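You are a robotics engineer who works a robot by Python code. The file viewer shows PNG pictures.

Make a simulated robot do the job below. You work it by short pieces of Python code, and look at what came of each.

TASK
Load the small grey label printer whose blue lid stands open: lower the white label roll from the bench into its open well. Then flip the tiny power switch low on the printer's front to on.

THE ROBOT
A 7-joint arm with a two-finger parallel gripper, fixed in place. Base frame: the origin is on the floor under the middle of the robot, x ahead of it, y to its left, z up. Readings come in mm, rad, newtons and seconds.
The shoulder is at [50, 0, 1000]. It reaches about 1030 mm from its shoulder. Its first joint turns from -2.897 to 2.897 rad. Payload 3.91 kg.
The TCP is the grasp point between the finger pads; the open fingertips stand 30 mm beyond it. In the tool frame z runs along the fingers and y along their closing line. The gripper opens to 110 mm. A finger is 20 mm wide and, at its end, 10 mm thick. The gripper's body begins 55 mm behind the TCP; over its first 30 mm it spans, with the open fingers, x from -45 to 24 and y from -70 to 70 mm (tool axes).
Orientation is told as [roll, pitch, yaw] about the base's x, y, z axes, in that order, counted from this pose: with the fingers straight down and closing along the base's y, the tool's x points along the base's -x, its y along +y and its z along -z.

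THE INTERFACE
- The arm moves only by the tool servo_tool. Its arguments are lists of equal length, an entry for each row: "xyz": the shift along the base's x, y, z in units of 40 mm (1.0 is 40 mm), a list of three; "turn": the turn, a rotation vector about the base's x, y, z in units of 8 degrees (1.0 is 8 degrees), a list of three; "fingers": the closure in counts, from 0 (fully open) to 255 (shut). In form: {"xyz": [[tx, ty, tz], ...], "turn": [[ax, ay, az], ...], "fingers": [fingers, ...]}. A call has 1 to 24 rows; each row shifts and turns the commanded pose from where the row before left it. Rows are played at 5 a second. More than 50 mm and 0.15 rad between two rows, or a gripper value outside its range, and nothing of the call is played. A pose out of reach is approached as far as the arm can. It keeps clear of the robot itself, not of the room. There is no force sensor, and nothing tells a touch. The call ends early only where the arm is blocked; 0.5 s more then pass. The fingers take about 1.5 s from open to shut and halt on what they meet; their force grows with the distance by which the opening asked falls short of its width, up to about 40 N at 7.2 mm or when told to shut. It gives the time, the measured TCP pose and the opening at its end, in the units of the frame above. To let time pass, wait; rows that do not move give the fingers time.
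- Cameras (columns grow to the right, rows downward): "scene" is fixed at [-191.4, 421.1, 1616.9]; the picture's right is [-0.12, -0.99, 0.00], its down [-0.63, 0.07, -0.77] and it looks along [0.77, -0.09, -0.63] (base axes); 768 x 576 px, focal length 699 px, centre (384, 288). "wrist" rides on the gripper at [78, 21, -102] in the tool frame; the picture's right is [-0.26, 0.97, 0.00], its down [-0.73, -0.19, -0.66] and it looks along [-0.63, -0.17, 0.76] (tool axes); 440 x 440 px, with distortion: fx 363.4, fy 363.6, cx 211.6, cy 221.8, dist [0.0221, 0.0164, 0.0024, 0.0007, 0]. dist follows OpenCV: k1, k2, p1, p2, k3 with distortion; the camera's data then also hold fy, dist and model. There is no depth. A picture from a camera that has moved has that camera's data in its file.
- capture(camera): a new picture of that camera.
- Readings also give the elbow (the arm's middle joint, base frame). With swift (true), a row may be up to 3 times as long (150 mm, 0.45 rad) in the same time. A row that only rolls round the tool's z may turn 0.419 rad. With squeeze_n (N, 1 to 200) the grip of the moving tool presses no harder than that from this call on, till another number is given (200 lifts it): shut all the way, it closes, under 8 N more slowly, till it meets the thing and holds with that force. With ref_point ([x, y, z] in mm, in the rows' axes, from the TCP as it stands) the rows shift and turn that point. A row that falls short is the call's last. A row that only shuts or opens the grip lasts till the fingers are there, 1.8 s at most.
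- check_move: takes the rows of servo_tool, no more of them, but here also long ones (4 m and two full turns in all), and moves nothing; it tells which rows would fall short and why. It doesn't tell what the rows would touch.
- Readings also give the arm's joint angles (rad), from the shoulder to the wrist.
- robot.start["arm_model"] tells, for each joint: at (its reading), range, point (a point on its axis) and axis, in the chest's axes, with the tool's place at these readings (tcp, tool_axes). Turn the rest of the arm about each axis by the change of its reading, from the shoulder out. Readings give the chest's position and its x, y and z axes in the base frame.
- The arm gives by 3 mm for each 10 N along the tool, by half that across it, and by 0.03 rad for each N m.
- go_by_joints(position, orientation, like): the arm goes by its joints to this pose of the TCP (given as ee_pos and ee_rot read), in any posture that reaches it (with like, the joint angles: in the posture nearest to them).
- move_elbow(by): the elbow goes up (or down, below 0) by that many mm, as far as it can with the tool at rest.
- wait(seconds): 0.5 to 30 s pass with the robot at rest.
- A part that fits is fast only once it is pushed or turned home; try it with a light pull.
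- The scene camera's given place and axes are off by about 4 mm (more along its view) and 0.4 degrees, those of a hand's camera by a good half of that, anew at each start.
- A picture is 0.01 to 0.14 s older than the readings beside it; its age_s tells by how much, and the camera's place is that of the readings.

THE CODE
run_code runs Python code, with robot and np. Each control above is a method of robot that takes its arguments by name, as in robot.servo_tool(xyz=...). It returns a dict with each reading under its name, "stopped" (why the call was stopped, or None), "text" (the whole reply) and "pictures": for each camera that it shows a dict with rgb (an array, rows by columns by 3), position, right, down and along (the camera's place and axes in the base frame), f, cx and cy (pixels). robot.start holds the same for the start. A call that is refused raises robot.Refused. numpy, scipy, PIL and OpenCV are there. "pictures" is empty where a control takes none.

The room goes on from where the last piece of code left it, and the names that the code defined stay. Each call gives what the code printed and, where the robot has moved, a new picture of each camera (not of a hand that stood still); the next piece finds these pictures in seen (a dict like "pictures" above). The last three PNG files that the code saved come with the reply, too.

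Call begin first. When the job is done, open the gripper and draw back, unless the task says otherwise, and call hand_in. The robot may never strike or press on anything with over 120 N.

Request:
begin()

```text
The code runs in /workdir/runs/start0.
time: 0.0
ee_pos: [450.3, 36.3, 1296.1]
ee_rot: [0.001, 0.0, 0.001]
opening: 109.8
joint angles: [-0.07, -0.075, 0.017, 1.545, 0.002, 1.672, 0.087]
elbow: [58.1, 0.1, 1421.8]
chest position: [-0.8, -0.2, 999.1]
chest axes: [[1.0, 0.0, 0.0], [0.0, 1.0, 0.0], [0.0, 0.0, 1.0]]
at 0 s; pictures: scene, wrist
```

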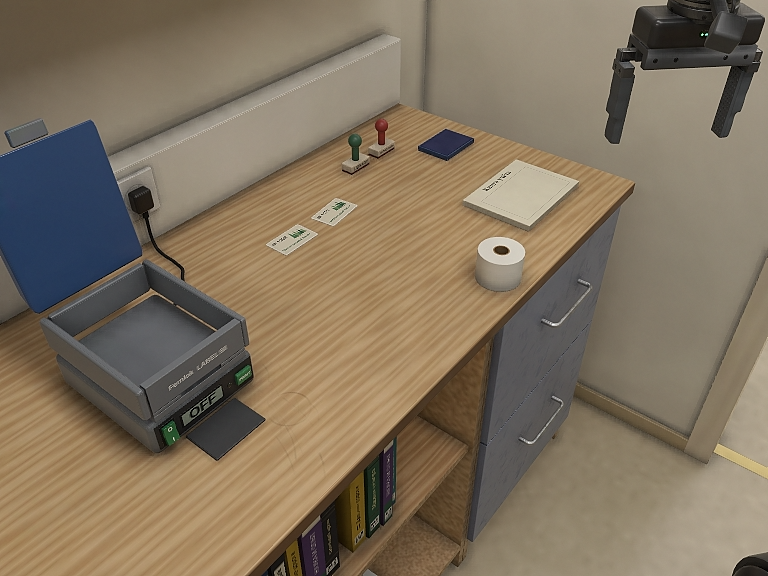

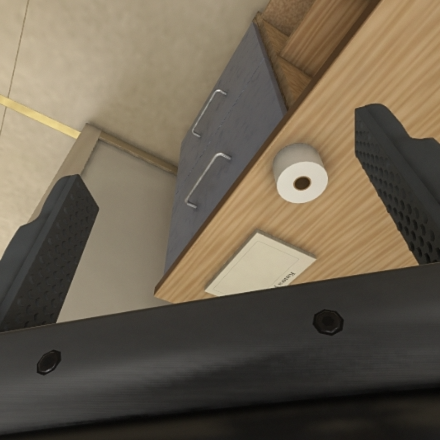

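```python
import cv2, json
from PIL import Image
s=robot.start
for k,v in s.items():
    if k!='pictures': print(k,v)
for c,p in s['pictures'].items():
    print(c,{k:v for k,v in p.items() if k!='rgb'})
def crop(p,box,sc,name):
    im=Image.fromarray(p['rgb']).crop(box)
    im=im.resize((im.width*sc,im.height*sc),Image.BICUBIC); im.save(name)
crop(s['pictures']['scene'],(0,220,300,480),4,'a.png')
crop(s['pictures']['scene'],(440,200,560,320),8,'b.png')
crop(s['pictures']['wrist'],(240,120,360,240),8,'c.png')
```

```text
stopped None
text time: 0.0
ee_pos: [450.3, 36.3, 1296.1]
ee_rot: [0.001, 0.0, 0.001]
opening: 109.8
joint angles: [-0.07, -0.075, 0.017, 1.545, 0.002, 1.672, 0.087]
elbow: [58.1, 0.1, 1421.8]
chest position: [-0.8, -0.2, 999.1]
chest axes: [[1.0, 0.0, 0.0], [0.0, 1.0, 0.0], [0.0, 0.0, 1.0]]
time 0.0
ee_pos [450.3, 36.3, 1296.1]
ee_rot [0.001, 0.0, 0.001]
opening 109.8
joint angles [-0.07, -0.075, 0.017, 1.545, 0.002, 1.672, 0.087]
elbow [58.1, 0.1, 1421.8]
chest position [-0.8, -0.2, 999.1]
chest axes [[1.0, 0.0, 0.0], [0.0, 1.0, 0.0], [0.0, 0.0, 1.0]]
arm_model {'at': [-0.06964, -0.07592, 0.01798, 1.54531, 0.00122, 1.67203, 0.08762], 'range': [[-2.86234, 2.86234], [-1.46608, 2.05949], [-2.56563, 2.56563], [0.03491, 2.56563], [-2.86234, 2.86234], [-2.00713, 2.00713], [-3.00197, 3.00197]], 'point': [[50.0, 0.0, -179.8], [50.0, 0.0, 0.2], [40.4, -0.7, 125.9], [57.5, 1.2, 422.0], [180.4, 12.1, 474.4], [449.9, 35.8, 501.9], [449.9, 35.8, 431.9]], 'axis': [[0.0, 0.0, -1.0], [-0.0696, 0.9976, 0.0], [-0.0757, -0.0053, 0.9971], [-0.0874, 0.9962, -0.0013], [0.991, 0.0871, 0.1012], [-0.0876, 0.9962, 0.0], [0.0001, 0.0, -1.0]], 'slides': [False, False, False, False, False, False, False], 'tcp': [450.0, 35.7, 296.9], 'tool_axes': [[-1.0, 0.0, -0.0001], [0.0, 1.0,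 0.0], [0.0001, 0.0, -1.0]]}
scene {'position': array([-191.4,  421.1, 1616.9]), 'right': array([-0.1174, -0.9931,  0.    ]), 'down': array([-0.6299,  0.0744, -0.7731]), 'along': array([ 0.7678, -0.0907, -0.6342]), 'f': 699.3, 'cx': 384.0, 'cy': 288.0, 'age_s': 0.108}
wrist {'position': array([ 372.3,   56.2, 1399.5]), 'right': array([0.2583, 0.9661, 0.    ]), 'down': array([ 0.7296, -0.1951,  0.6554]), 'along': array([ 0.6333, -0.1693, -0.7553]), 'f': 363.4, 'cx': 211.6, 'cy': 221.8, 'fy': 363.6, 'dist': array([0.0221, 0.0164, 0.0024, 0.0007, 0.    ]), 'model': 'radial', 'age_s': 0.02}
at 0 s; pictures: a.png, b.png, c.png
```

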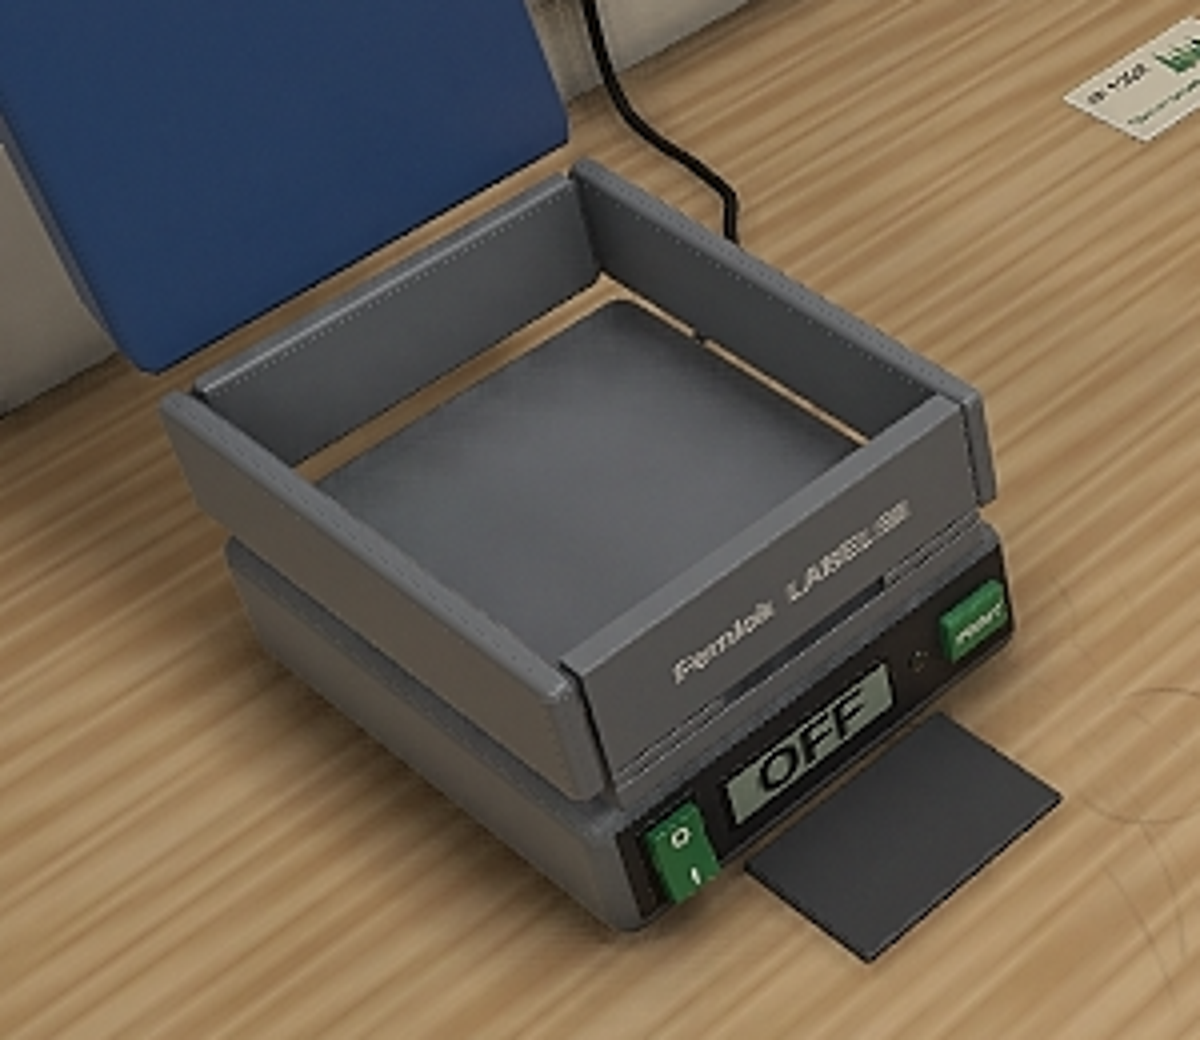

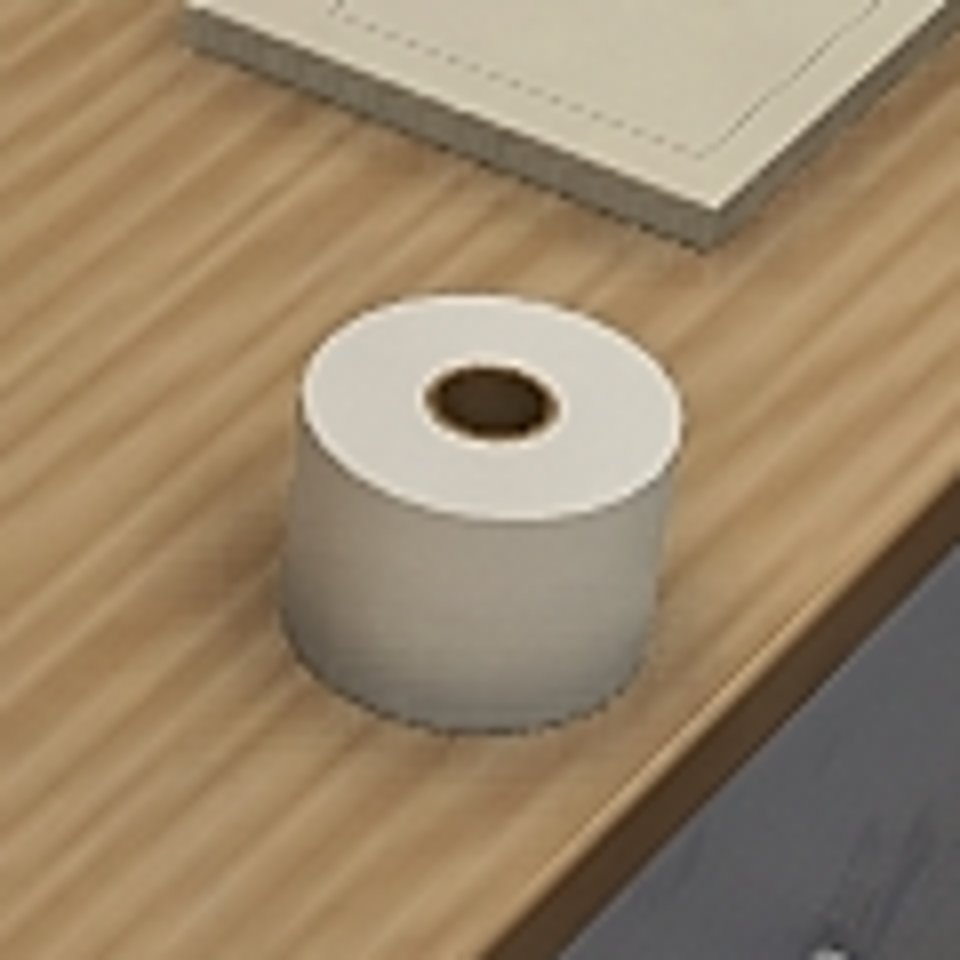

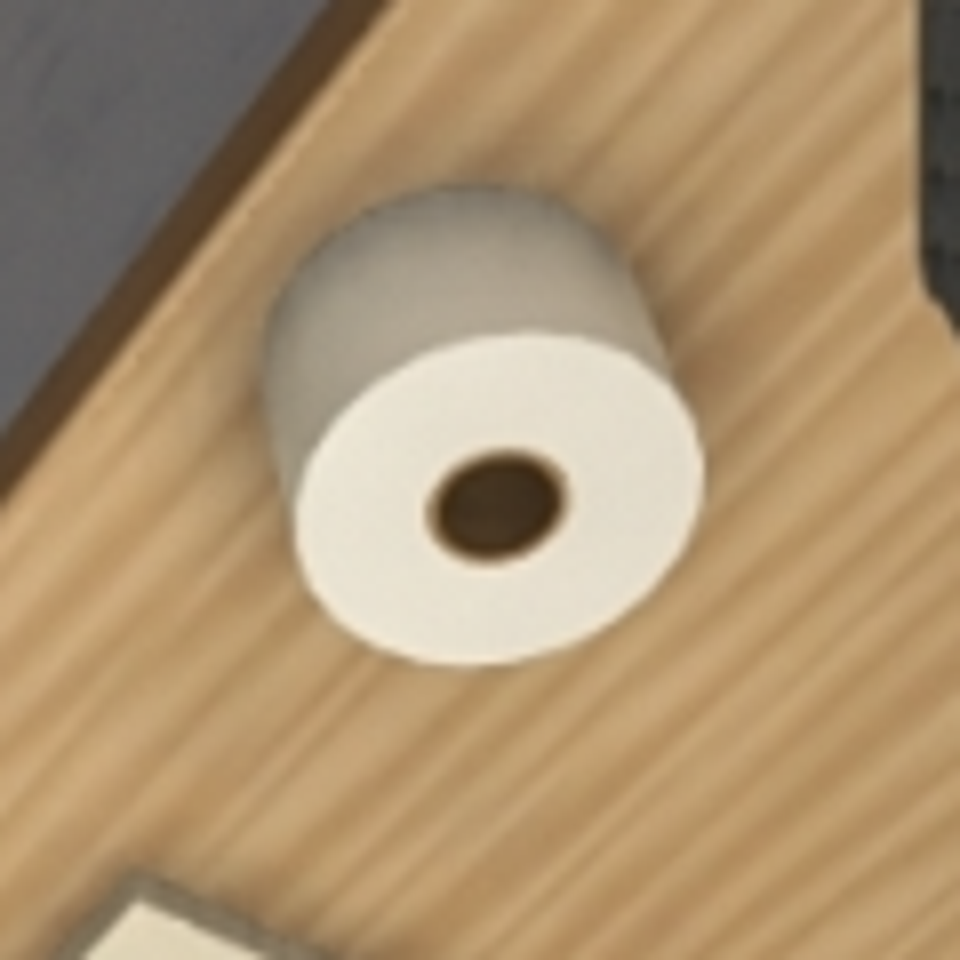

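```python
from scipy.spatial.transform import Rotation as Rot
def ray(p,u,v):
    if 'dist' in p:
        K=np.array([[p['f'],0,p['cx']],[0,p['fy'],p['cy']],[0,0,1]])
        x,y=cv2.undistortPoints(np.array([[[u,v]]],float),K,np.array(p['dist']))[0,0]
    else:
        x,y=(u-p['cx'])/p['f'],(v-p['cy'])/p['f']
    d=p['along']+x*p['right']+y*p['down']
    return np.array(p['position']),d/np.linalg.norm(d)
def tri(*obs):
    A=np.zeros((3,3));b=np.zeros(3);rs=[ray(*o) for o in obs]
    for o,d in rs:
        M=np.eye(3)-np.outer(d,d);A+=M;b+=M@o
    X=np.linalg.solve(A,b)
    return X.round(1),[round(float(np.linalg.norm(np.cross(X-o,d))),1) for o,d in rs]
def onz(p,u,v,z):
    o,d=ray(p,u,v);return (o+d*(z-o[2])/d[2]).round(1)
def proj(p,X):
    X=np.array(X,float)-p['position'];x,y,z=X@p['right'],X@p['down'],X@p['along']
    x/=z;y/=z
    if 'dist' in p:
        k1,k2,p1,p2,k3=p['dist'];r2=x*x+y*y;g=1+k1*r2+k2*r2*r2
        x,y=x*g+2*p1*x*y+p2*(r2+2*x*x),y*g+p1*(r2+2*y*y)+2*p2*x*y
    return np.array([p['cx']+p['f']*x,p['cy']+p.get('fy',p['f'])*y])
S0=s['pictures']['scene'];W0=s['pictures']['wrist']
print('roll top',tri((S0,440+492/8-.5,200+403/8-.5),(W0,240+499/8-.5,120+504/8-.5)))
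print('corner',tri((S0,634,183),(W0,156,292)))
print('pad corner',tri((S0,440+715/8,200+208/8),(W0,240+142/8,120+901/8)))
```

```text
roll top (array([737.3, 110.6, 913.3]), [1.0, 1.0])
corner (array([1000.1, -244.7,  863.2]), [2.0, 2.0])
pad corner (array([870.8,  17.8, 865.6]), [0.5, 0.5])
at 0 s; pictures: none, as the robot has not moved
```

```python
def c4(u,v): return (u/4-.5,220+v/4-.5)
for z in (855,860):
    print(z)
    print('tray',[onz(S0,*c4(*q),z+2) for q in [(745,866),(868,960),(1062,797),(940,712)]])
    print('base',[onz(S0,*c4(*q),z) for q in [(630,935),(1015,645),(250,635)]])
    print('roll bottom front',onz(S0,440+470/8-.5,200+733/8-.5,z))
    print('edge',onz(S0,250,570,z),onz(S0,634,183,z))
for z in (930,940,950,960,970):
    print(z,'rim',[onz(S0,*c4(*q),z) for q in [(160,398),(580,158),(980,392),(560,695)]])
print('roll',onz(S0,440+302/8-.5,200+390/8-.5,913),onz(S0,440+683/8-.5,200+420/8-.5,913))
```

```text
855
tray [array([444.6, 617.9, 857. ]), array([400.3, 573.7, 857. ]), array([462.4, 511.1, 857. ]), array([507.1, 555.2, 857. ])]
base [array([421.4, 653.6, 855. ]), array([538.9, 529.5, 855. ]), array([577.3, 811.6, 855. ])]
roll bottom front [699.7 119.3 855. ]
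edge [240.5 525.5 855. ] [1015.  -250.8  855. ]
860
tray [array([440.4, 616.6, 862. ]), array([396.4, 572.7, 862. ]), array([458.1, 510.5, 862. ]), array([502.5, 554.3, 862. ])]
base [array([417.4, 652. , 860. ]), array([534.1, 528.8, 860. ]), array([572.3, 809. , 860. ])]
roll bottom front [693.9 121.2 860. ]
edge [237.7 524.8 860. ] [1007.1 -246.4  860. ]
930 rim [array([628.3, 834. , 930. ]), array([760.1, 702.1, 930. ]), array([596.3, 535. , 930. ]), array([462.1, 666.1, 930. ])]
940 rim [array([616.4, 828. , 940. ]), array([746.3, 698. , 940. ]), array([584.8, 533.3, 940. ]), array([452.6, 662.5, 940. ])]
950 rim [array([604.4, 822. , 950. ]), array([732.4, 693.9, 950. ]), array([573.3, 531.7, 950. ]), array([443.1, 659. , 950. ])]
960 rim [array([592.5, 816. , 960. ]), array([718.6, 689.8, 960. ]), array([561.9, 530. , 960. ]), array([433.5, 655.4, 960. ])]
970 rim [array([580.6, 810. , 970. ]), array([704.7, 685.7, 970. ]), array([550.4, 528.3, 970. ]), array([424. , 651.8, 970. ])]
roll [748.3 150.  913. ] [728.2  72.2 913. ]
at 0 s; pictures: none, as the robot has not moved
```

```python
R0=np.diag([-1.,1,-1])
st={'r':s,'g':0}
def Rof(rpy): return Rot.from_euler('xyz',rpy).as_matrix()@R0
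def pose(): return np.array(st['r']['ee_pos'],float),Rof(st['r']['ee_rot'])
def RR(yaw,pitch=0,spin=0):
    # yaw about base z; pitch: fingers lean forward (away along yaw dir) for positive values
    return Rot.from_euler('z',yaw,degrees=True).as_matrix()@Rot.from_euler('y',-pitch,degrees=True).as_matrix()@R0@Rot.from_euler('z',spin,degrees=True).as_matrix()
def rows(P,R=None,step=25,astep=5,g=None,frm=None):
    p,r=pose() if frm is None else frm
    d=np.array(P,float)-p
    w=np.zeros(3) if R is None else Rot.from_matrix(R@r.T).as_rotvec(degrees=True)
    n=int(max(1,np.ceil(np.linalg.norm(d)/step),np.ceil(np.linalg.norm(w)/astep)))
    g=st['g'] if g is None else g
    return [list(map(float,d/n/40))]*n,[list(map(float,w/n/8))]*n,[int(g)]*n
def show(r): print('t',r['time'],'pos',r['ee_pos'],'rot',np.degrees(r['ee_rot']).round(1),'open',r['opening'],'stopped',r['stopped'],'q',r['joint angles'],'elbow',r['elbow'])
def move(P,R=None,step=25,astep=5,g=None,**kw):
    x,t,f=rows(P,R,step,astep,g)
    st['g']=f[0]
    for i in range(0,len(x),24):
        r=robot.servo_tool(xyz=x[i:i+24],turn=t[i:i+24],fingers=f[i:i+24],**kw);st['r']=r
        if r['stopped']: print(r['text']);break
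    show(r);return r
def grip(g,**kw):
    st['g']=g
    r=robot.servo_tool(xyz=[[0,0,0]],turn=[[0,0,0]],fingers=[int(g)],**kw);st['r']=r;show(r);return r
def chk(way):
    frm=pose();X=[];T=[]
    for P,R in way:
        x,t,f=rows(P,R,1e5,1e5,frm=frm);X+=x;T+=t;frm=(np.array(P,float),R)
    print(robot.check_move(xyz=X,turn=T,fingers=[st['g']]*len(X))['text'])
chk([([440,540,1180],RR(45))])
r=move([440,540,1180],RR(45),step=30)
```

```text
every row is in reach
t 4.2 pos [438.8, 540.6, 1180.8] rot [-0.3  0.  45. ] open 109.8 stopped None q [-0.74, 0.625, 0.429, 0.916, -0.253, 1.644, 0.291] elbow [246.5, 200.0, 1318.9]
at 4 s; pictures: scene, wrist
```

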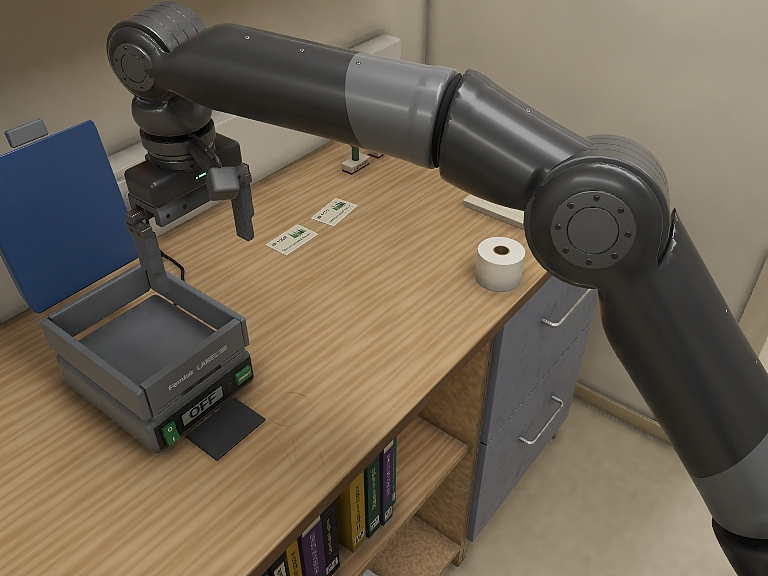

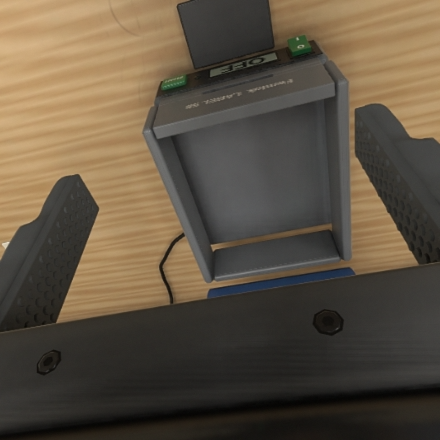

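```python
W1=seen['wrist'];S1=seen['scene']
crop(W1,(130,0,370,300),4,'a.png')
```

```text
at 4 s; pictures: a.png
```

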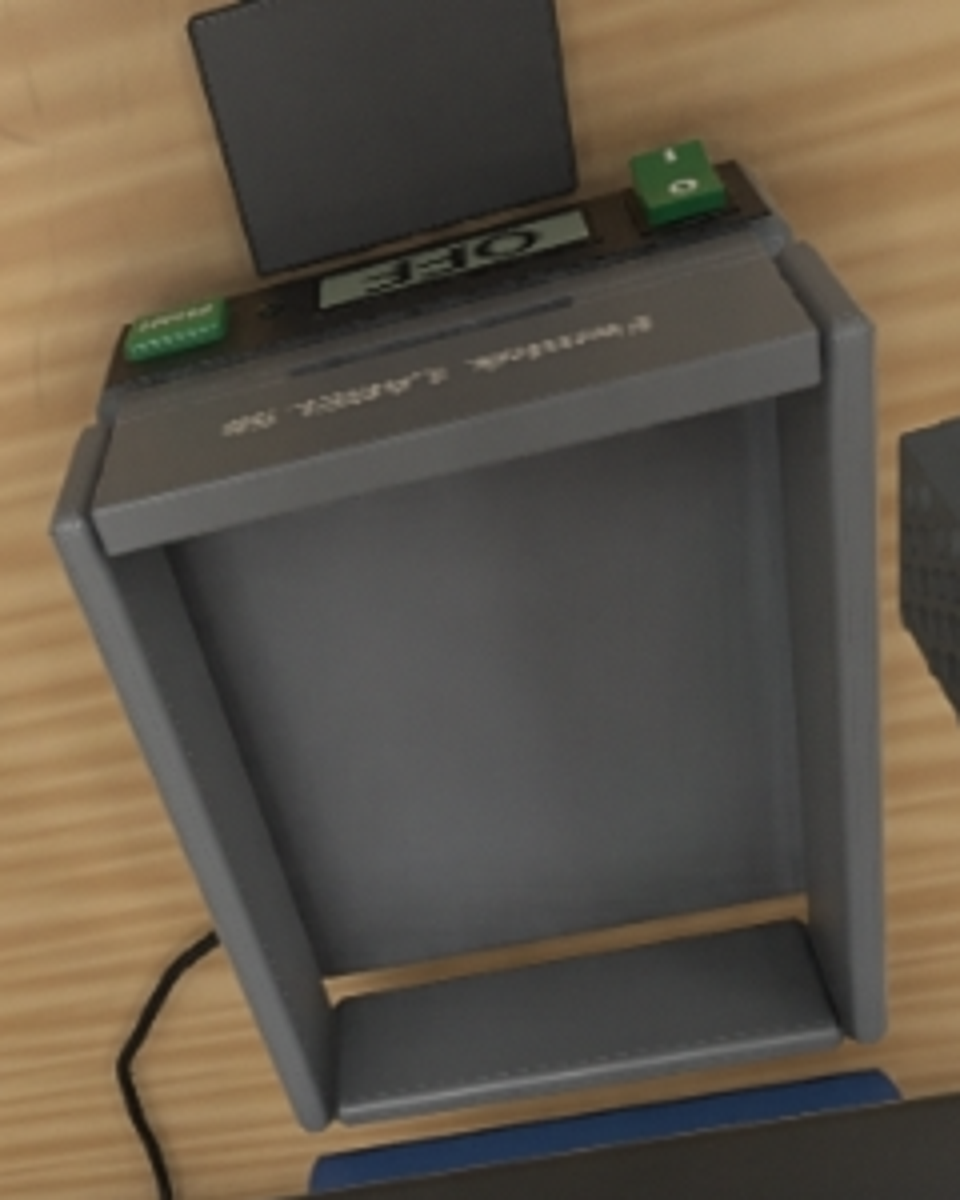

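```python
def w4(u,v): return (130+u/4-.5,v/4-.5)
pts={'trayL':((745,866),(577,190)),'trayR':((940,712),(260,275)),'trayRF':((1062,797),(188,22)),
'O':((681,836),(683,186)),'I':((696,877),(671,154)),
'frontwall L out':((580,678),(819,331)),'frontwall L in':((560,660),(819,383)),'frontwall R out':((960,402),(91,513)),
'backwall L':((195,385),(840,1040)),'backwall R':((568,175),(338,1118)),
'dispTL':((722,780),(590,238)),'dispBL':((737,825),(582,210)),'dispTR':((884,662),(320,308)),'dispBR':((893,705),(320,280)),
'lid BL':((150,375),(880,1070)),'lid BR':((568,140),(318,1158))}
P3={}
for k,(a,b) in pts.items():
    P3[k]=tri((S0,*c4(*a)),(W1,*w4(*b)));print(k,P3[k])
```

```text
trayL (array([437.7, 615.2, 865.1]), [0.6, 0.6])
trayR (array([499.6, 552.6, 865.2]), [1.1, 1.1])
trayRF (array([454.7, 508.5, 866.2]), [1.5, 1.5])
O (array([417.6, 625.8, 906.6]), [0.9, 0.9])
I (array([415.6, 624.4, 888.1]), [0.8, 0.8])
frontwall L out (array([415.3, 640.8, 985.6]), [0.5, 0.5])
frontwall L in (array([423.2, 647.9, 986. ]), [0.3, 0.3])
frontwall R out (array([524.1, 530. , 989.4]), [1.6, 1.6])
backwall L (array([570.9, 792.4, 983.2]), [0.5, 0.5])
backwall R (array([686.8, 686.5, 975.5]), [0.1, 0.1])
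dispTL (array([438. , 613.9, 908.3]), [1.6, 1.6])
dispBL (array([437.5, 613.7, 886.4]), [0.9, 0.9])
dispTR (array([486.1, 564.9, 907.2]), [1.5, 1.5])
dispBR (array([486.6, 565.1, 884.8]), [1.5, 1.5])
lid BL (array([570. , 804.9, 989.9]), [0.6, 0.6])
lid BR (array([701.4, 687.4, 981.4]), [0.2, 0.2])
at 4 s; pictures: none, as the robot has not moved
```

```python
chk([([350,520,1100],RR(45,15)),([340,520,980],RR(45,20))])
move([350,520,1100],RR(45,15))
r=move([340,520,980],RR(45,20))
```

```text
every row is in reach
t 5.8 pos [350.1, 518.9, 1100.4] rot [  0.3 -15.3  45. ] open 109.8 stopped None q [-0.712, 0.309, 0.449, 1.62, -0.257, 0.998, 0.454] elbow [160.8, 120.3, 1386.5]
t 7.4 pos [339.2, 520.5, 979.7] rot [  0.1 -19.5  45. ] open 109.8 stopped None q [-0.792, 0.382, 0.377, 1.847, -0.414, 0.651, 0.632] elbow [173.6, 146.1, 1378.0]
at 7 s; pictures: scene, wrist
```

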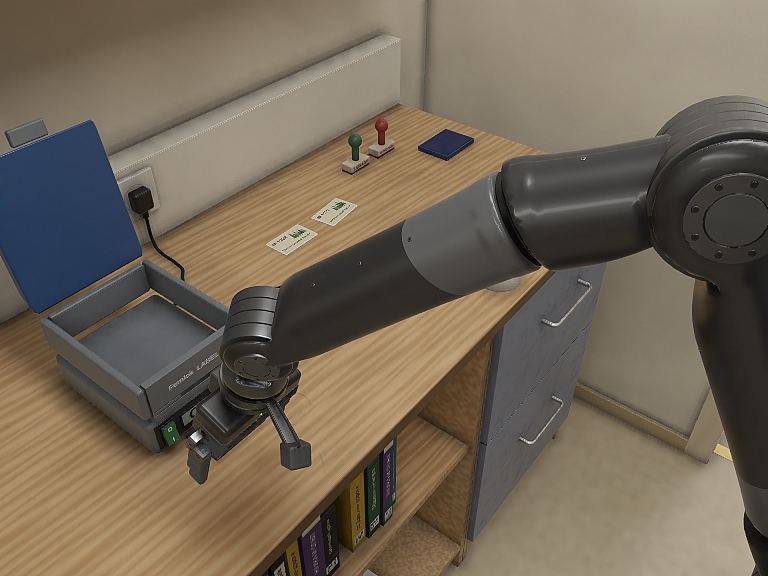

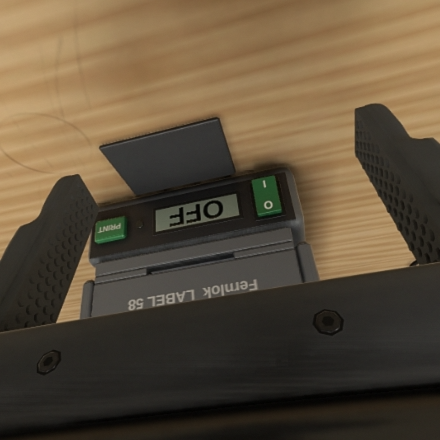

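```python
W2=seen['wrist']
crop(W2,(80,100,320,320),5,'a.png')
crop(W2,(235,160,305,230),14,'b.png')
crop(W1,(275,22,325,72),18,'c.png')
```

```text
at 7 s; pictures: a.png, b.png, c.png
```

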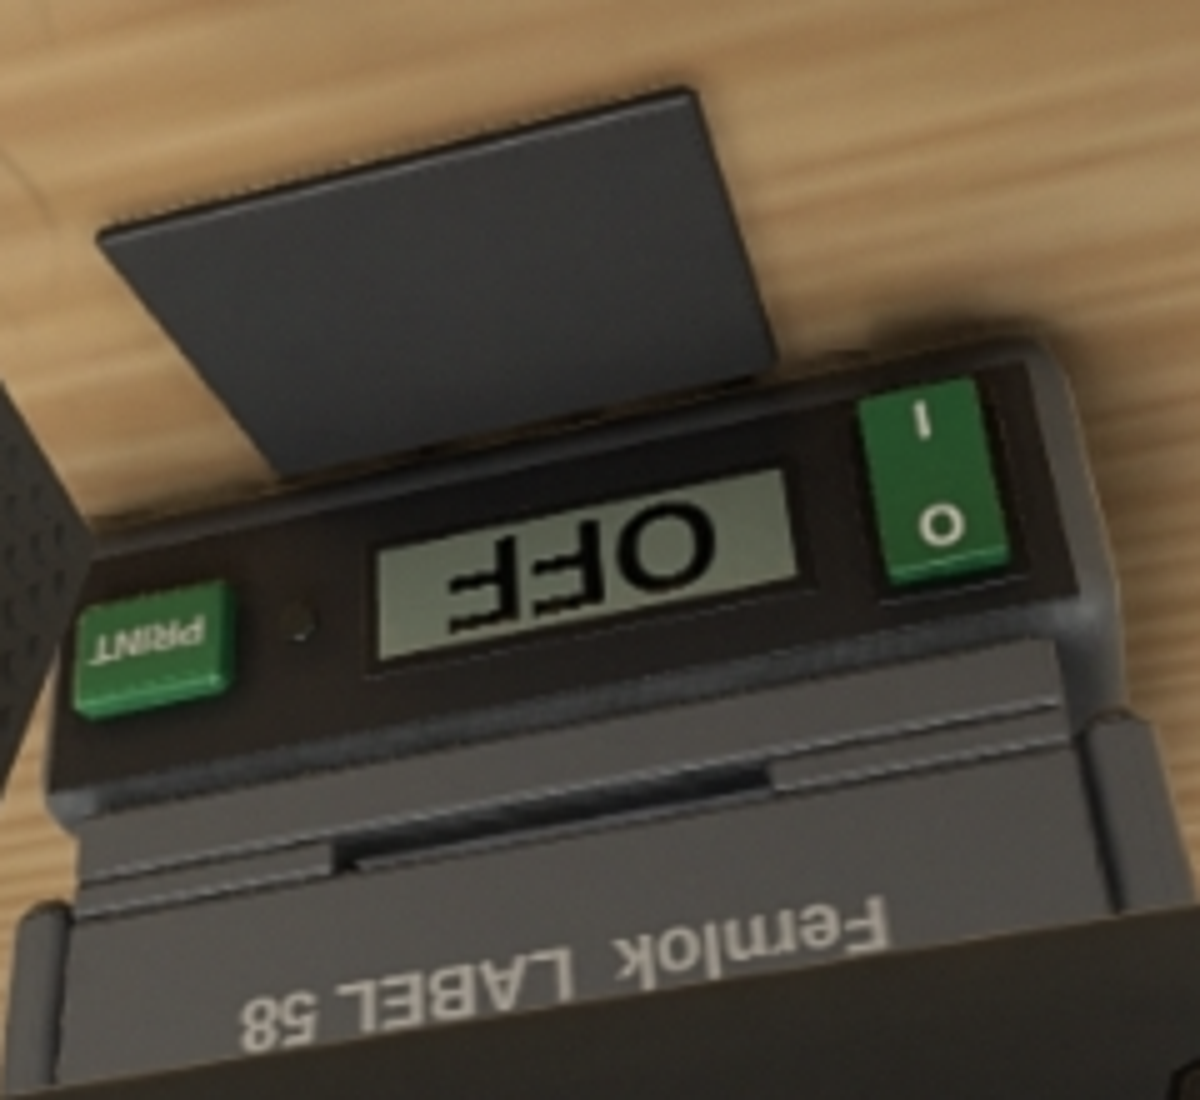

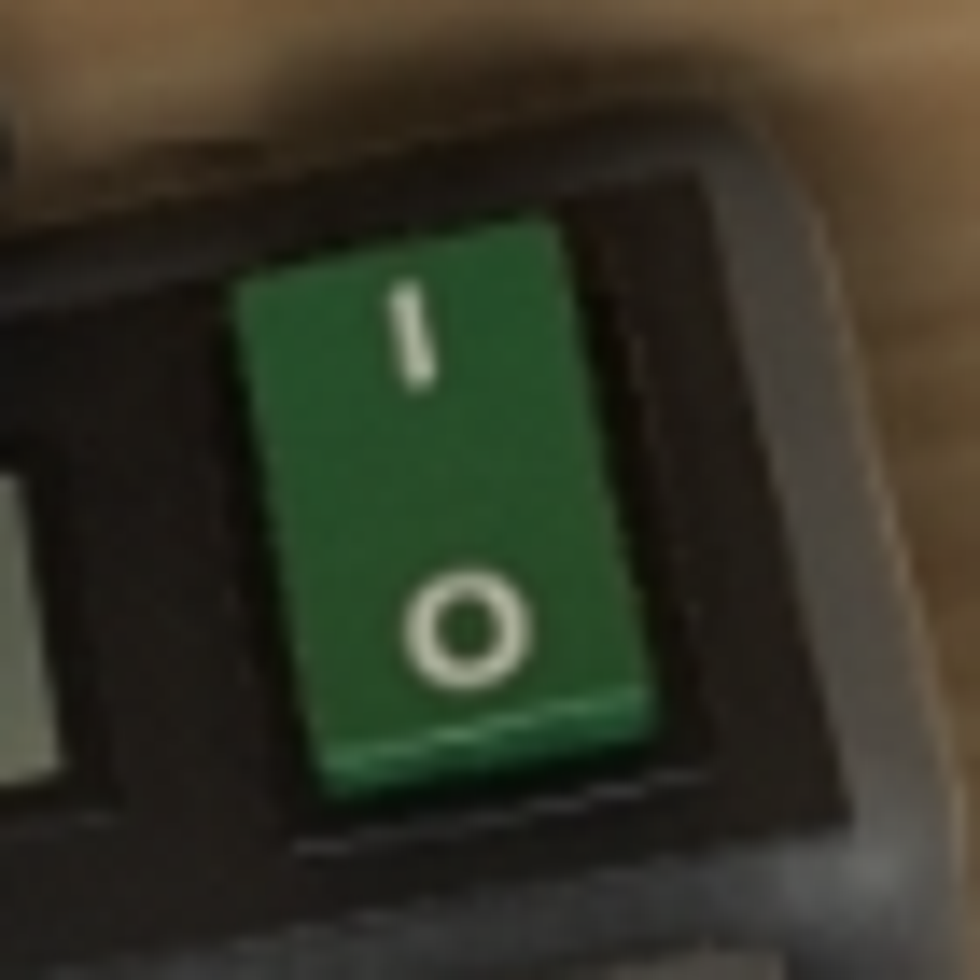

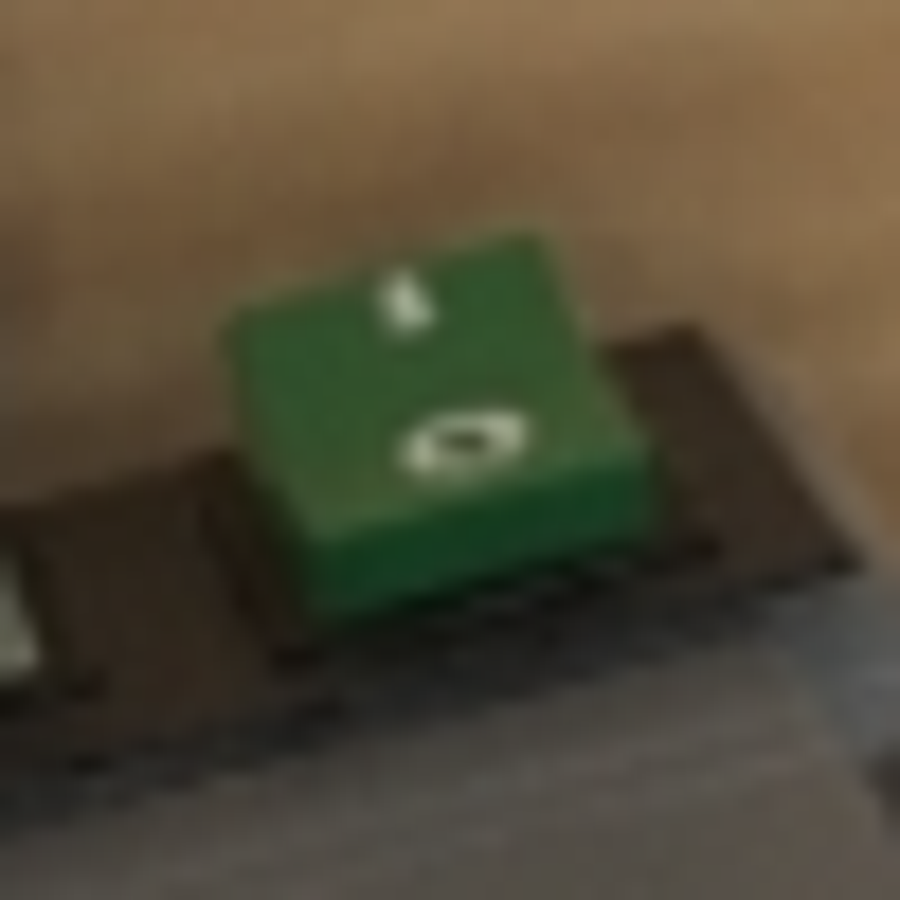

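```python
def w5(u,v): return (80+u/5-.5,100+v/5-.5)
def a14(u,v): return (235+u/14-.5,160+v/14-.5)
def a18(u,v): return (275+u/18-.5,22+v/18-.5)
for k,a,b in [('I',(412,335),(404,302)),('O',(467,629),(465,441)),('BR',(232,285),(220,320)),('BL',(553,213),(540,228)),('TR',(322,755),(308,535)),('TL',(648,690),(648,455)),('panBL',(700,172),(693,322)),('panTL',(852,825),(865,568))]:
    print(k,tri((W2,*a14(*a)),(W1,*a18(*b))))
for k,a in [('trayRF',(98,243)),('trayL',(779,360)),('dispTL',(797,577)),('dispBL',(781,469)),('dispTR',(379,660)),('dispBR',(378,550))]:
    print(k,tri((W2,*w5(*a)),(W1,*w4(*pts[k][1]))), tri((W2,*w5(*a)),(S0,*c4(*pts[k][0]))))
move([350,500,1100],RR(45,10))
chk([([700,110,1080],RR(10))])
r=move([700,110,1080],RR(10),step=30)
```

```text
I (array([416.4, 623.6, 886.3]), [0.5, 0.5])
O (array([418.1, 625.2, 904.3]), [0.6, 0.6])
BR (array([423. , 617.1, 880.4]), [0.5, 0.5])
BL (array([410.3, 629.8, 880.2]), [0.3, 0.3])
TR (array([425.1, 619.4, 909.7]), [0.4, 0.4])
TL (array([413.2, 632.5, 909.3]), [0.5, 0.5])
panBL (array([410.6, 642.9, 872.8]), [0.5, 0.5])
panTL (array([411.1, 643.4, 916.3]), [0.7, 0.7])
trayRF (array([455.6, 506.5, 863.6]), [0.5, 0.5]) (array([468.9, 510.6, 850.8]), [1.6, 1.6])
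trayL (array([438.5, 615.2, 861.6]), [0.4, 0.4]) (array([442.5, 617.5, 858.6]), [0.6, 0.6])
dispTL (array([438.8, 612.8, 904.8]), [0.6, 0.6]) (array([446.5, 618.1, 899.2]), [0.1, 0.1])
dispBL (array([438.1, 612.5, 884.9]), [0.8, 0.8]) (array([443.7, 616.3, 879.9]), [0.3, 0.3])
dispTR (array([487. , 563.4, 904.9]), [0.5, 0.5]) (array([494.3, 567.2, 899.8]), [1.1, 1.1])
dispBR (array([487.1, 563.4, 883.8]), [0.3, 0.3]) (array([494.2, 567.3, 878. ]), [1.2, 1.2])
t 8.8 pos [351.3, 500.4, 1100.0] rot [ -0.2 -10.5  45. ] open 109.8 stopped None q [-0.688, 0.309, 0.452, 1.609, -0.218, 1.089, 0.408] elbow [164.2, 114.3, 1389.5]
every row is in reach
t 12.8 pos [700.6, 109.0, 1079.9] rot [0.3 0.5 9.9] open 109.8 stopped None q [-0.089, 0.578, 0.124, 1.208, -0.061, 1.368, 0.033] elbow [310.8, 26.4, 1327.2]
at 13 s; pictures: scene, wrist
```

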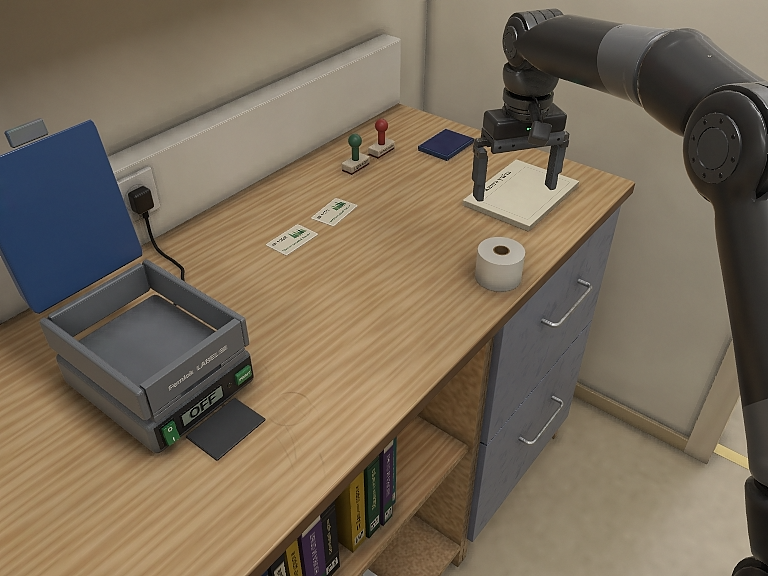

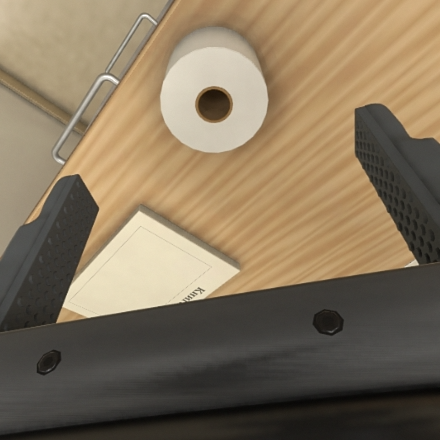

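```python
W3=seen['wrist']
print(tri((W3,213.5,104),(W0,240+499/8-.5,120+504/8-.5)),tri((W3,213.5,104),(S0,440+492/8-.5,200+403/8-.5)))
for z in (910,915):
    print(onz(W3,213.5,104,z),[onz(W3,*q,z) for q in [(160.5,100),(268,100),(214,153),(214,46.5)]])
print(onz(W3,214,26,858))
r=move([732,110,975],RR(10))
```

```text
(array([725.5, 108.1, 927.9]), [0.3, 0.3]) (array([731.3, 110.3, 917.4]), [3.0, 3.0])
[732.9 107.4 910. ] [array([726.2,  67.4, 910. ]), array([733.6, 149.1, 910. ]), array([775.4, 104.3, 910. ]), array([692.2, 111.1, 910. ])]
[730.9 107.5 915. ] [array([724.3,  68.2, 915. ]), array([731.5, 148.5, 915. ]), array([772.6, 104.5, 915. ]), array([690.9, 111.2, 915. ])]
[690.7 111.7 858. ]
t 14.3 pos [732.8, 110.9, 975.9] rot [ 0.1 -0.3 10.1] open 109.8 stopped None q [-0.096, 0.712, 0.112, 1.241, -0.077, 1.187, 0.035] elbow [349.3, 33.0, 1293.1]
at 14 s; pictures: scene, wrist
```

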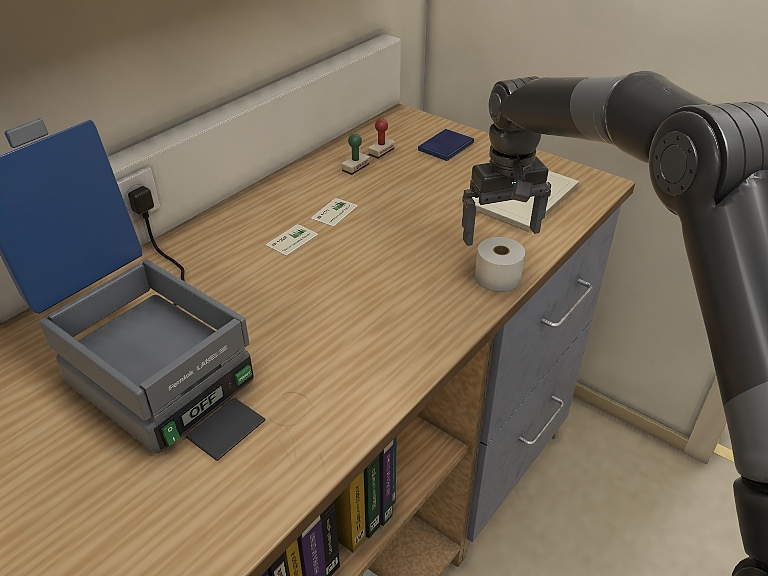

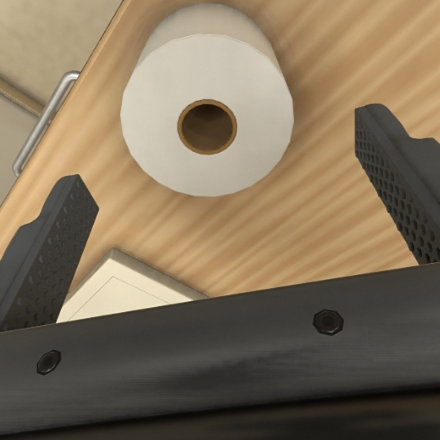

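```python
W4=seen['wrist']
def circ(P):
    P=np.array(P)[:,:2];A=np.c_[2*P,np.ones(len(P))];c=np.linalg.lstsq(A,(P**2).sum(1),rcond=None)[0]
    return c[:2].round(1),round(2*np.sqrt(c[2]+c[0]**2+c[1]**2),1)
for z in (910,915,920,925):
    print(z,circ([onz(W3,*q,z) for q in [(160.5,100),(268,100),(214,153),(214,46.5)]]),circ([onz(W4,*q,z) for q in [(120.5,113),(293.5,113),(207,196),(207,34)]]),onz(W4,207,126,z))
for z in (855,860,865): print(z,onz(W4,207,3,z),onz(W3,214,26,z))
crop(W4,(100,0,320,220),4,'a.png')
```

```text
910 (array([733.8, 107.9]), np.float64(82.9)) (array([735.2, 107.7]), np.float64(84.9)) [734.2 107.7 910. ]
915 (array([731.8, 108. ]), np.float64(81.5)) (array([732.7, 108. ]), np.float64(82.4)) [731.7 108.  915. ]
920 (array([729.7, 108.2]), np.float64(79.9)) (array([730.2, 108.2]), np.float64(79.9)) [729.2 108.2 920. ]
925 (array([727.6, 108.3]), np.float64(78.4)) (array([727.7, 108.5]), np.float64(77.3)) [726.8 108.5 925. ]
855 [691.8 111.4 855. ] [691.3 111.7 855. ]
860 [690.9 111.5 860. ] [690.2 111.8 860. ]
865 [690.  111.6 865. ] [689.2 111.8 865. ]
at 14 s; pictures: a.png
```

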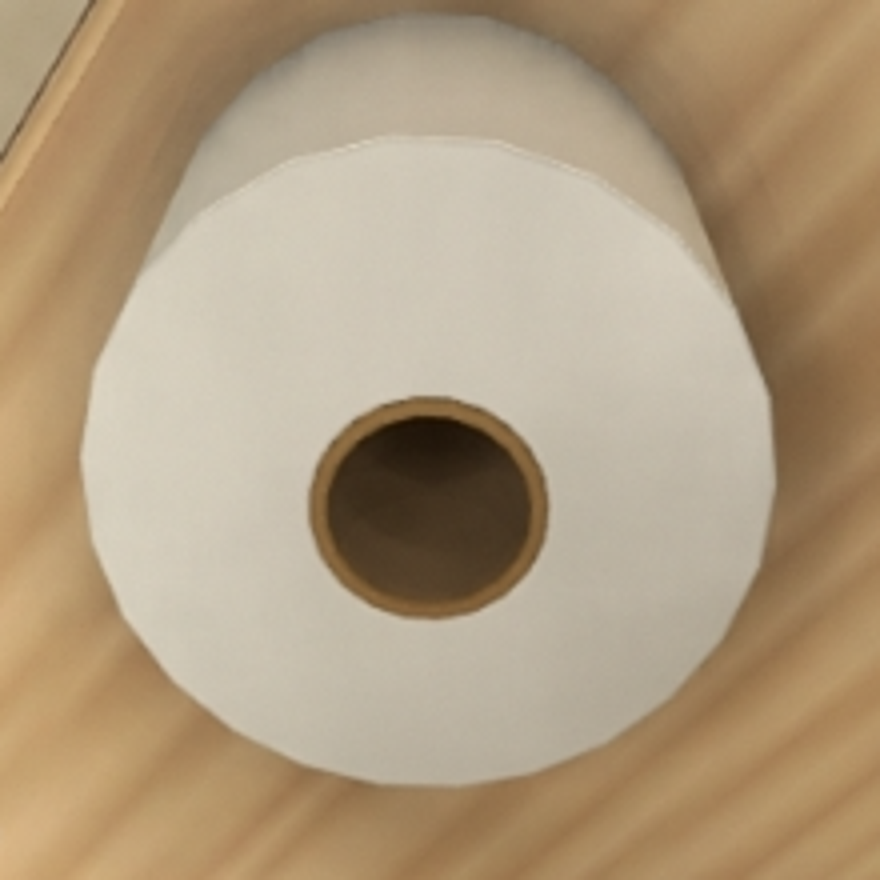

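```python
move([730,108,940],RR(10),step=12)
r=move([730,108,904],RR(10),step=10)
```

```text
t 15.4 pos [730.1, 107.9, 939.2] rot [-0.4 -0.1 10. ] open 109.8 stopped None q [-0.096, 0.737, 0.105, 1.292, -0.086, 1.115, 0.037] elbow [359.6, 32.3, 1287.1]
t 16.6 pos [729.7, 107.0, 904.0] rot [ 0.2  0.3 10. ] open 109.8 stopped None q [-0.093, 0.775, 0.106, 1.316, -0.08, 1.059, 0.033] elbow [370.4, 36.1, 1272.7]
at 17 s; pictures: scene, wrist
```

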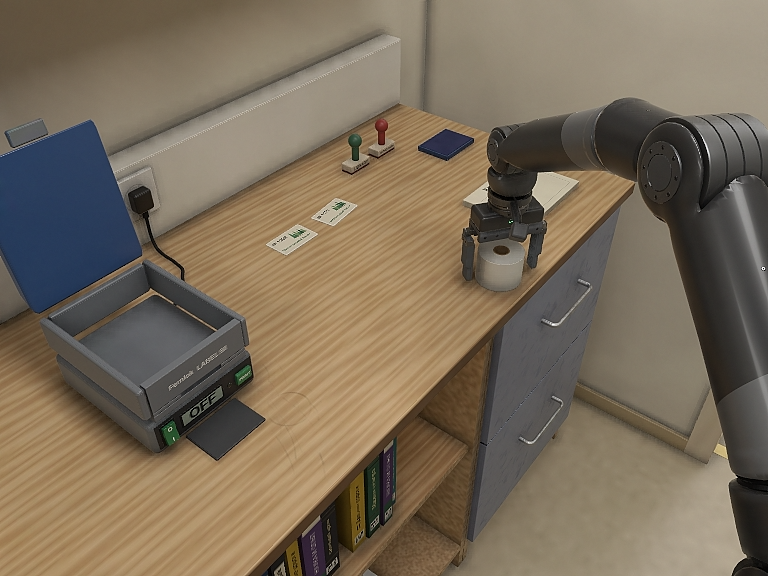

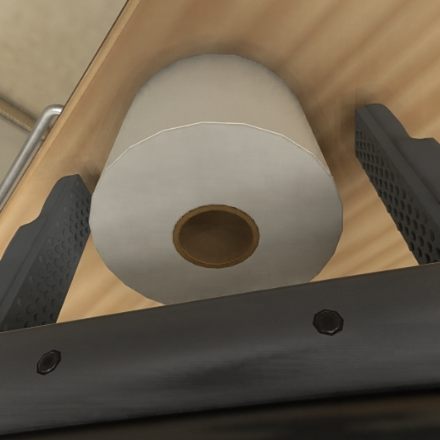

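```python
W5=seen['wrist']
print(onz(W5,216,236,919))
r=grip(255,squeeze_n=20)
r=robot.wait(seconds=0.5);st['r']=r;show(r)
```

```text
[730.5 107.4 919. ]
t 18.7 pos [729.5, 107.3, 903.7] rot [ 0.2  0.3 10. ] open 78.3 stopped None q [-0.093, 0.775, 0.105, 1.316, -0.08, 1.059, 0.035] elbow [370.6, 31.7, 1269.8]
t 19.2 pos [729.5, 107.3, 903.7] rot [ 0.2  0.3 10. ] open 78.2 stopped None q [-0.093, 0.775, 0.105, 1.316, -0.08, 1.059, 0.035] elbow [370.6, 31.7, 1269.8]
at 19 s; pictures: scene, wrist
```

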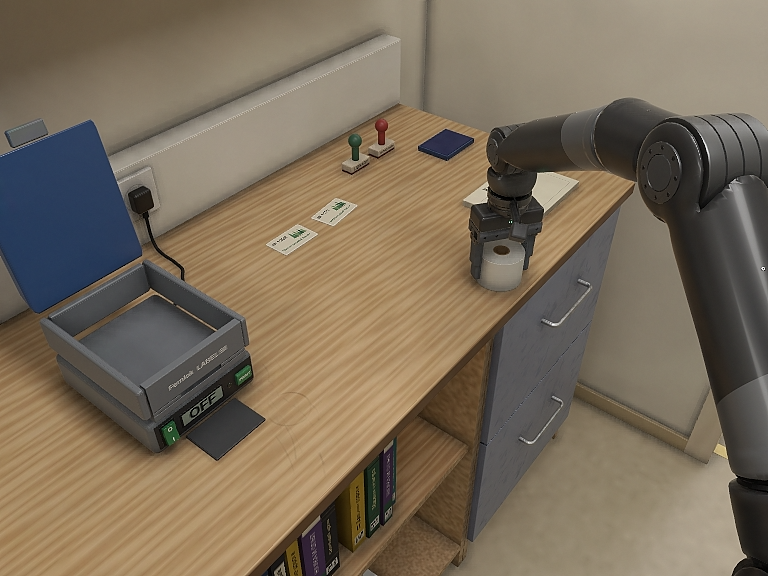

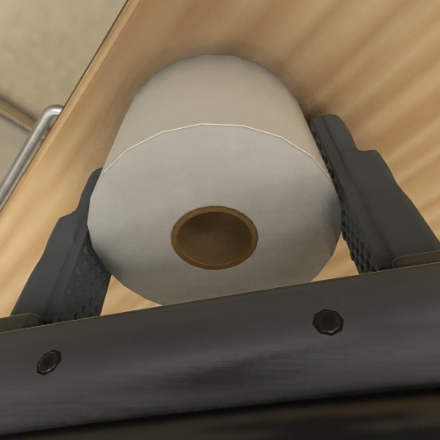

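```python
move([730,108,950],RR(10),step=10)
r=move([720,120,1090],RR(10),step=20)
for z in (978,982):
    c=[onz(W1,*w4(*q),z) for q in [(819,383),(107,555),(338,1100),(835,1020)]];print(z,c,np.mean(c,0))
for z in (915,920,925,930):
    print(z,onz(W1,*w4(330,977),z),onz(W1,*w4(805,892),z),'|',onz(S0,*c4(320,482),z),onz(S0,*c4(605,303),z))
print(tri((W1,*w4(790,240)),(W2,*w5(1110,715))))
```

```text
t 20.6 pos [730.5, 107.5, 950.2] rot [ 0.1 -0.2 10. ] open 78.2 stopped None q [-0.093, 0.726, 0.106, 1.281, -0.077, 1.134, 0.031] elbow [355.0, 30.3, 1287.8]
t 22.7 pos [720.0, 119.8, 1091.3] rot [ 0.1 -0.1 10. ] open 78.2 stopped None q [-0.115, 0.628, 0.113, 1.094, -0.066, 1.419, 0.044] elbow [325.4, 36.6, 1318.3]
978 [array([424.5, 651.5, 978. ]), array([538.1, 537. , 978. ]), array([676.8, 680.7, 978. ]), array([569. , 790.7, 978. ])] [552.1   664.975 978.   ]
982 [array([423.8, 649.5, 982. ]), array([535.9, 536.6, 982. ]), array([672.8, 678.3, 982. ]), array([566.4, 786.9, 982. ])] [549.725 662.825 982.   ]
915 [684.4 681.8 915. ] [568.9 798.8 915. ] | [592.1 773.5 915. ] [683.4 684.8 915. ]
920 [680.1 679.3 920. ] [566.2 794.8 920. ] | [586.5 771.  920. ] [677.2 683.  920. ]
925 [675.8 676.9 925. ] [563.5 790.8 925. ] | [580.9 768.5 925. ] [671.  681.1 925. ]
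930 [671.6 674.4 930. ] [560.8 786.7 930. ] | [575.3 766.  930. ] [664.7 679.2 930. ]
(array([410.8, 643. , 936.7]), [0.3, 0.3])
at 23 s; pictures: scene, wrist
```

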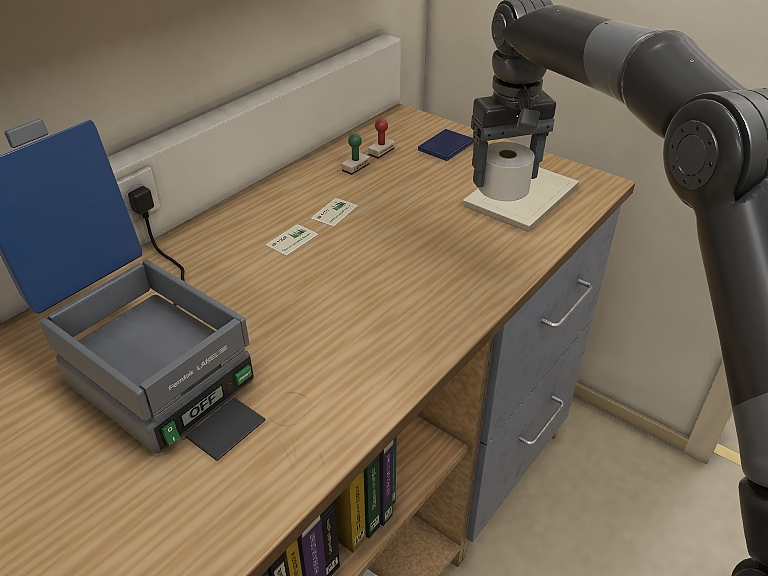

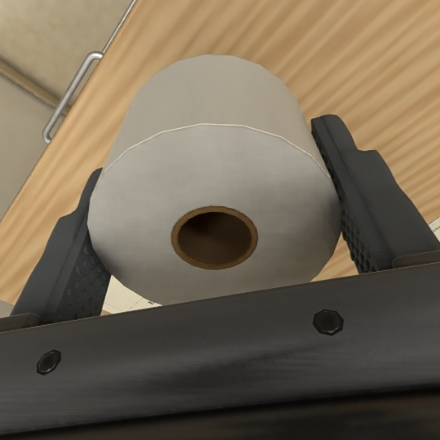

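```python
chk([([490,580,1090],RR(44.5)),([548,660,1080],RR(44.5)),([548,660,965],RR(44.5))])
move([490,580,1090],RR(44.5),step=25)
r=move([548,660,1070],RR(44.5),step=15)
```

```text
would fall short: row 2, 3 (row 2: the arm is stretched; short by 57.0 mm and 0.0 rad; no clear posture reaches the last pose from here; it does with the tool turned by [0.524, 0.0, 0.0] rad about the base axes)
t 27.4 pos [487.6, 580.4, 1086.9] rot [ 0.1 -0.1 44.3] open 78.2 stopped None q [-0.791, 0.803, 0.319, 0.822, -0.227, 1.543, 0.251] elbow [272.3, 240.5, 1266.3]
t 28.8 pos [515.0, 616.1, 1079.2] rot [ 0.1  0.1 44.3] open 78.2 stopped None q [-0.89, 1.11, 0.291, 0.229, -0.267, 1.813, 0.185] elbow [289.2, 311.7, 1154.0]
at 29 s; pictures: scene, wrist
```

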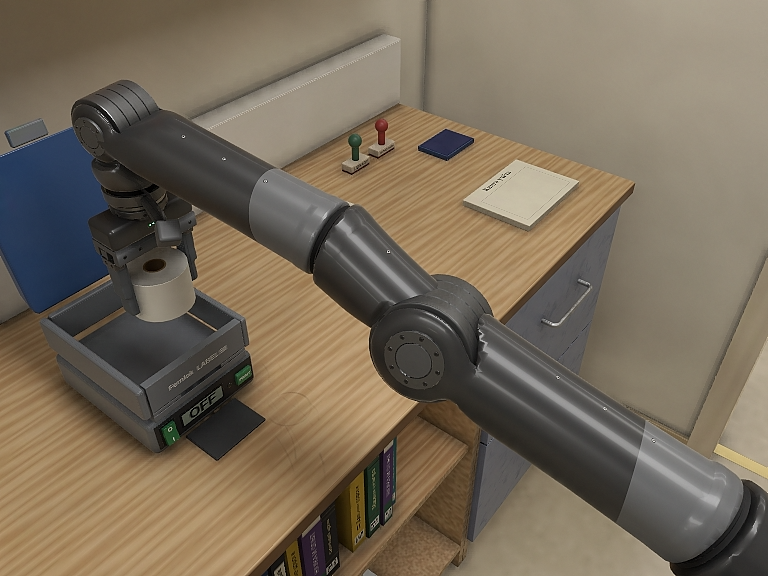

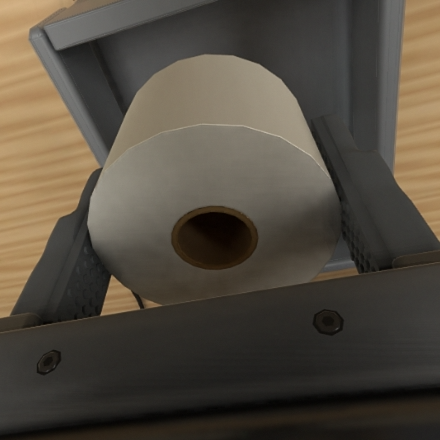

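```python
print(r['text'])
for pit in (15,20,25):
    print(pit);chk([([490,590,1060],RR(44.5,pit)),([549,662,1050],RR(44.5,pit)),([549,662,962],RR(44.5,pit))])
r=move([480,570,1080],RR(44.5),step=15)
```

```text
time: 28.8
ee_pos: [515.0, 616.1, 1079.2]
ee_rot: [0.002, 0.001, 0.774]
opening: 78.2
joint angles: [-0.89, 1.11, 0.291, 0.229, -0.267, 1.813, 0.185]
elbow: [289.2, 311.7, 1154.0]
out of reach, approached as far as the arm can: row 4 (row 4: the arm is stretched; short by 12.0 mm and 0.0 rad)
joints allow a turn about the tool's z of: [2.793, -3.142]
chest position: [-0.7, -0.1, 999.1]
chest axes: [[1.0, 0.0, -0.0001], [0.0, 1.0, -0.0002], [0.0001, 0.0002, 1.0]]
15
every row is in reach
20
every row is in reach
25
every row is in reach
t 30.3 pos [479.1, 571.2, 1080.5] rot [-0.1  0.1 44.6] open 78.2 stopped None q [-0.775, 0.756, 0.323, 0.925, -0.22, 1.491, 0.251] elbow [267.0, 228.4, 1278.6]
at 30 s; pictures: scene, wrist
```

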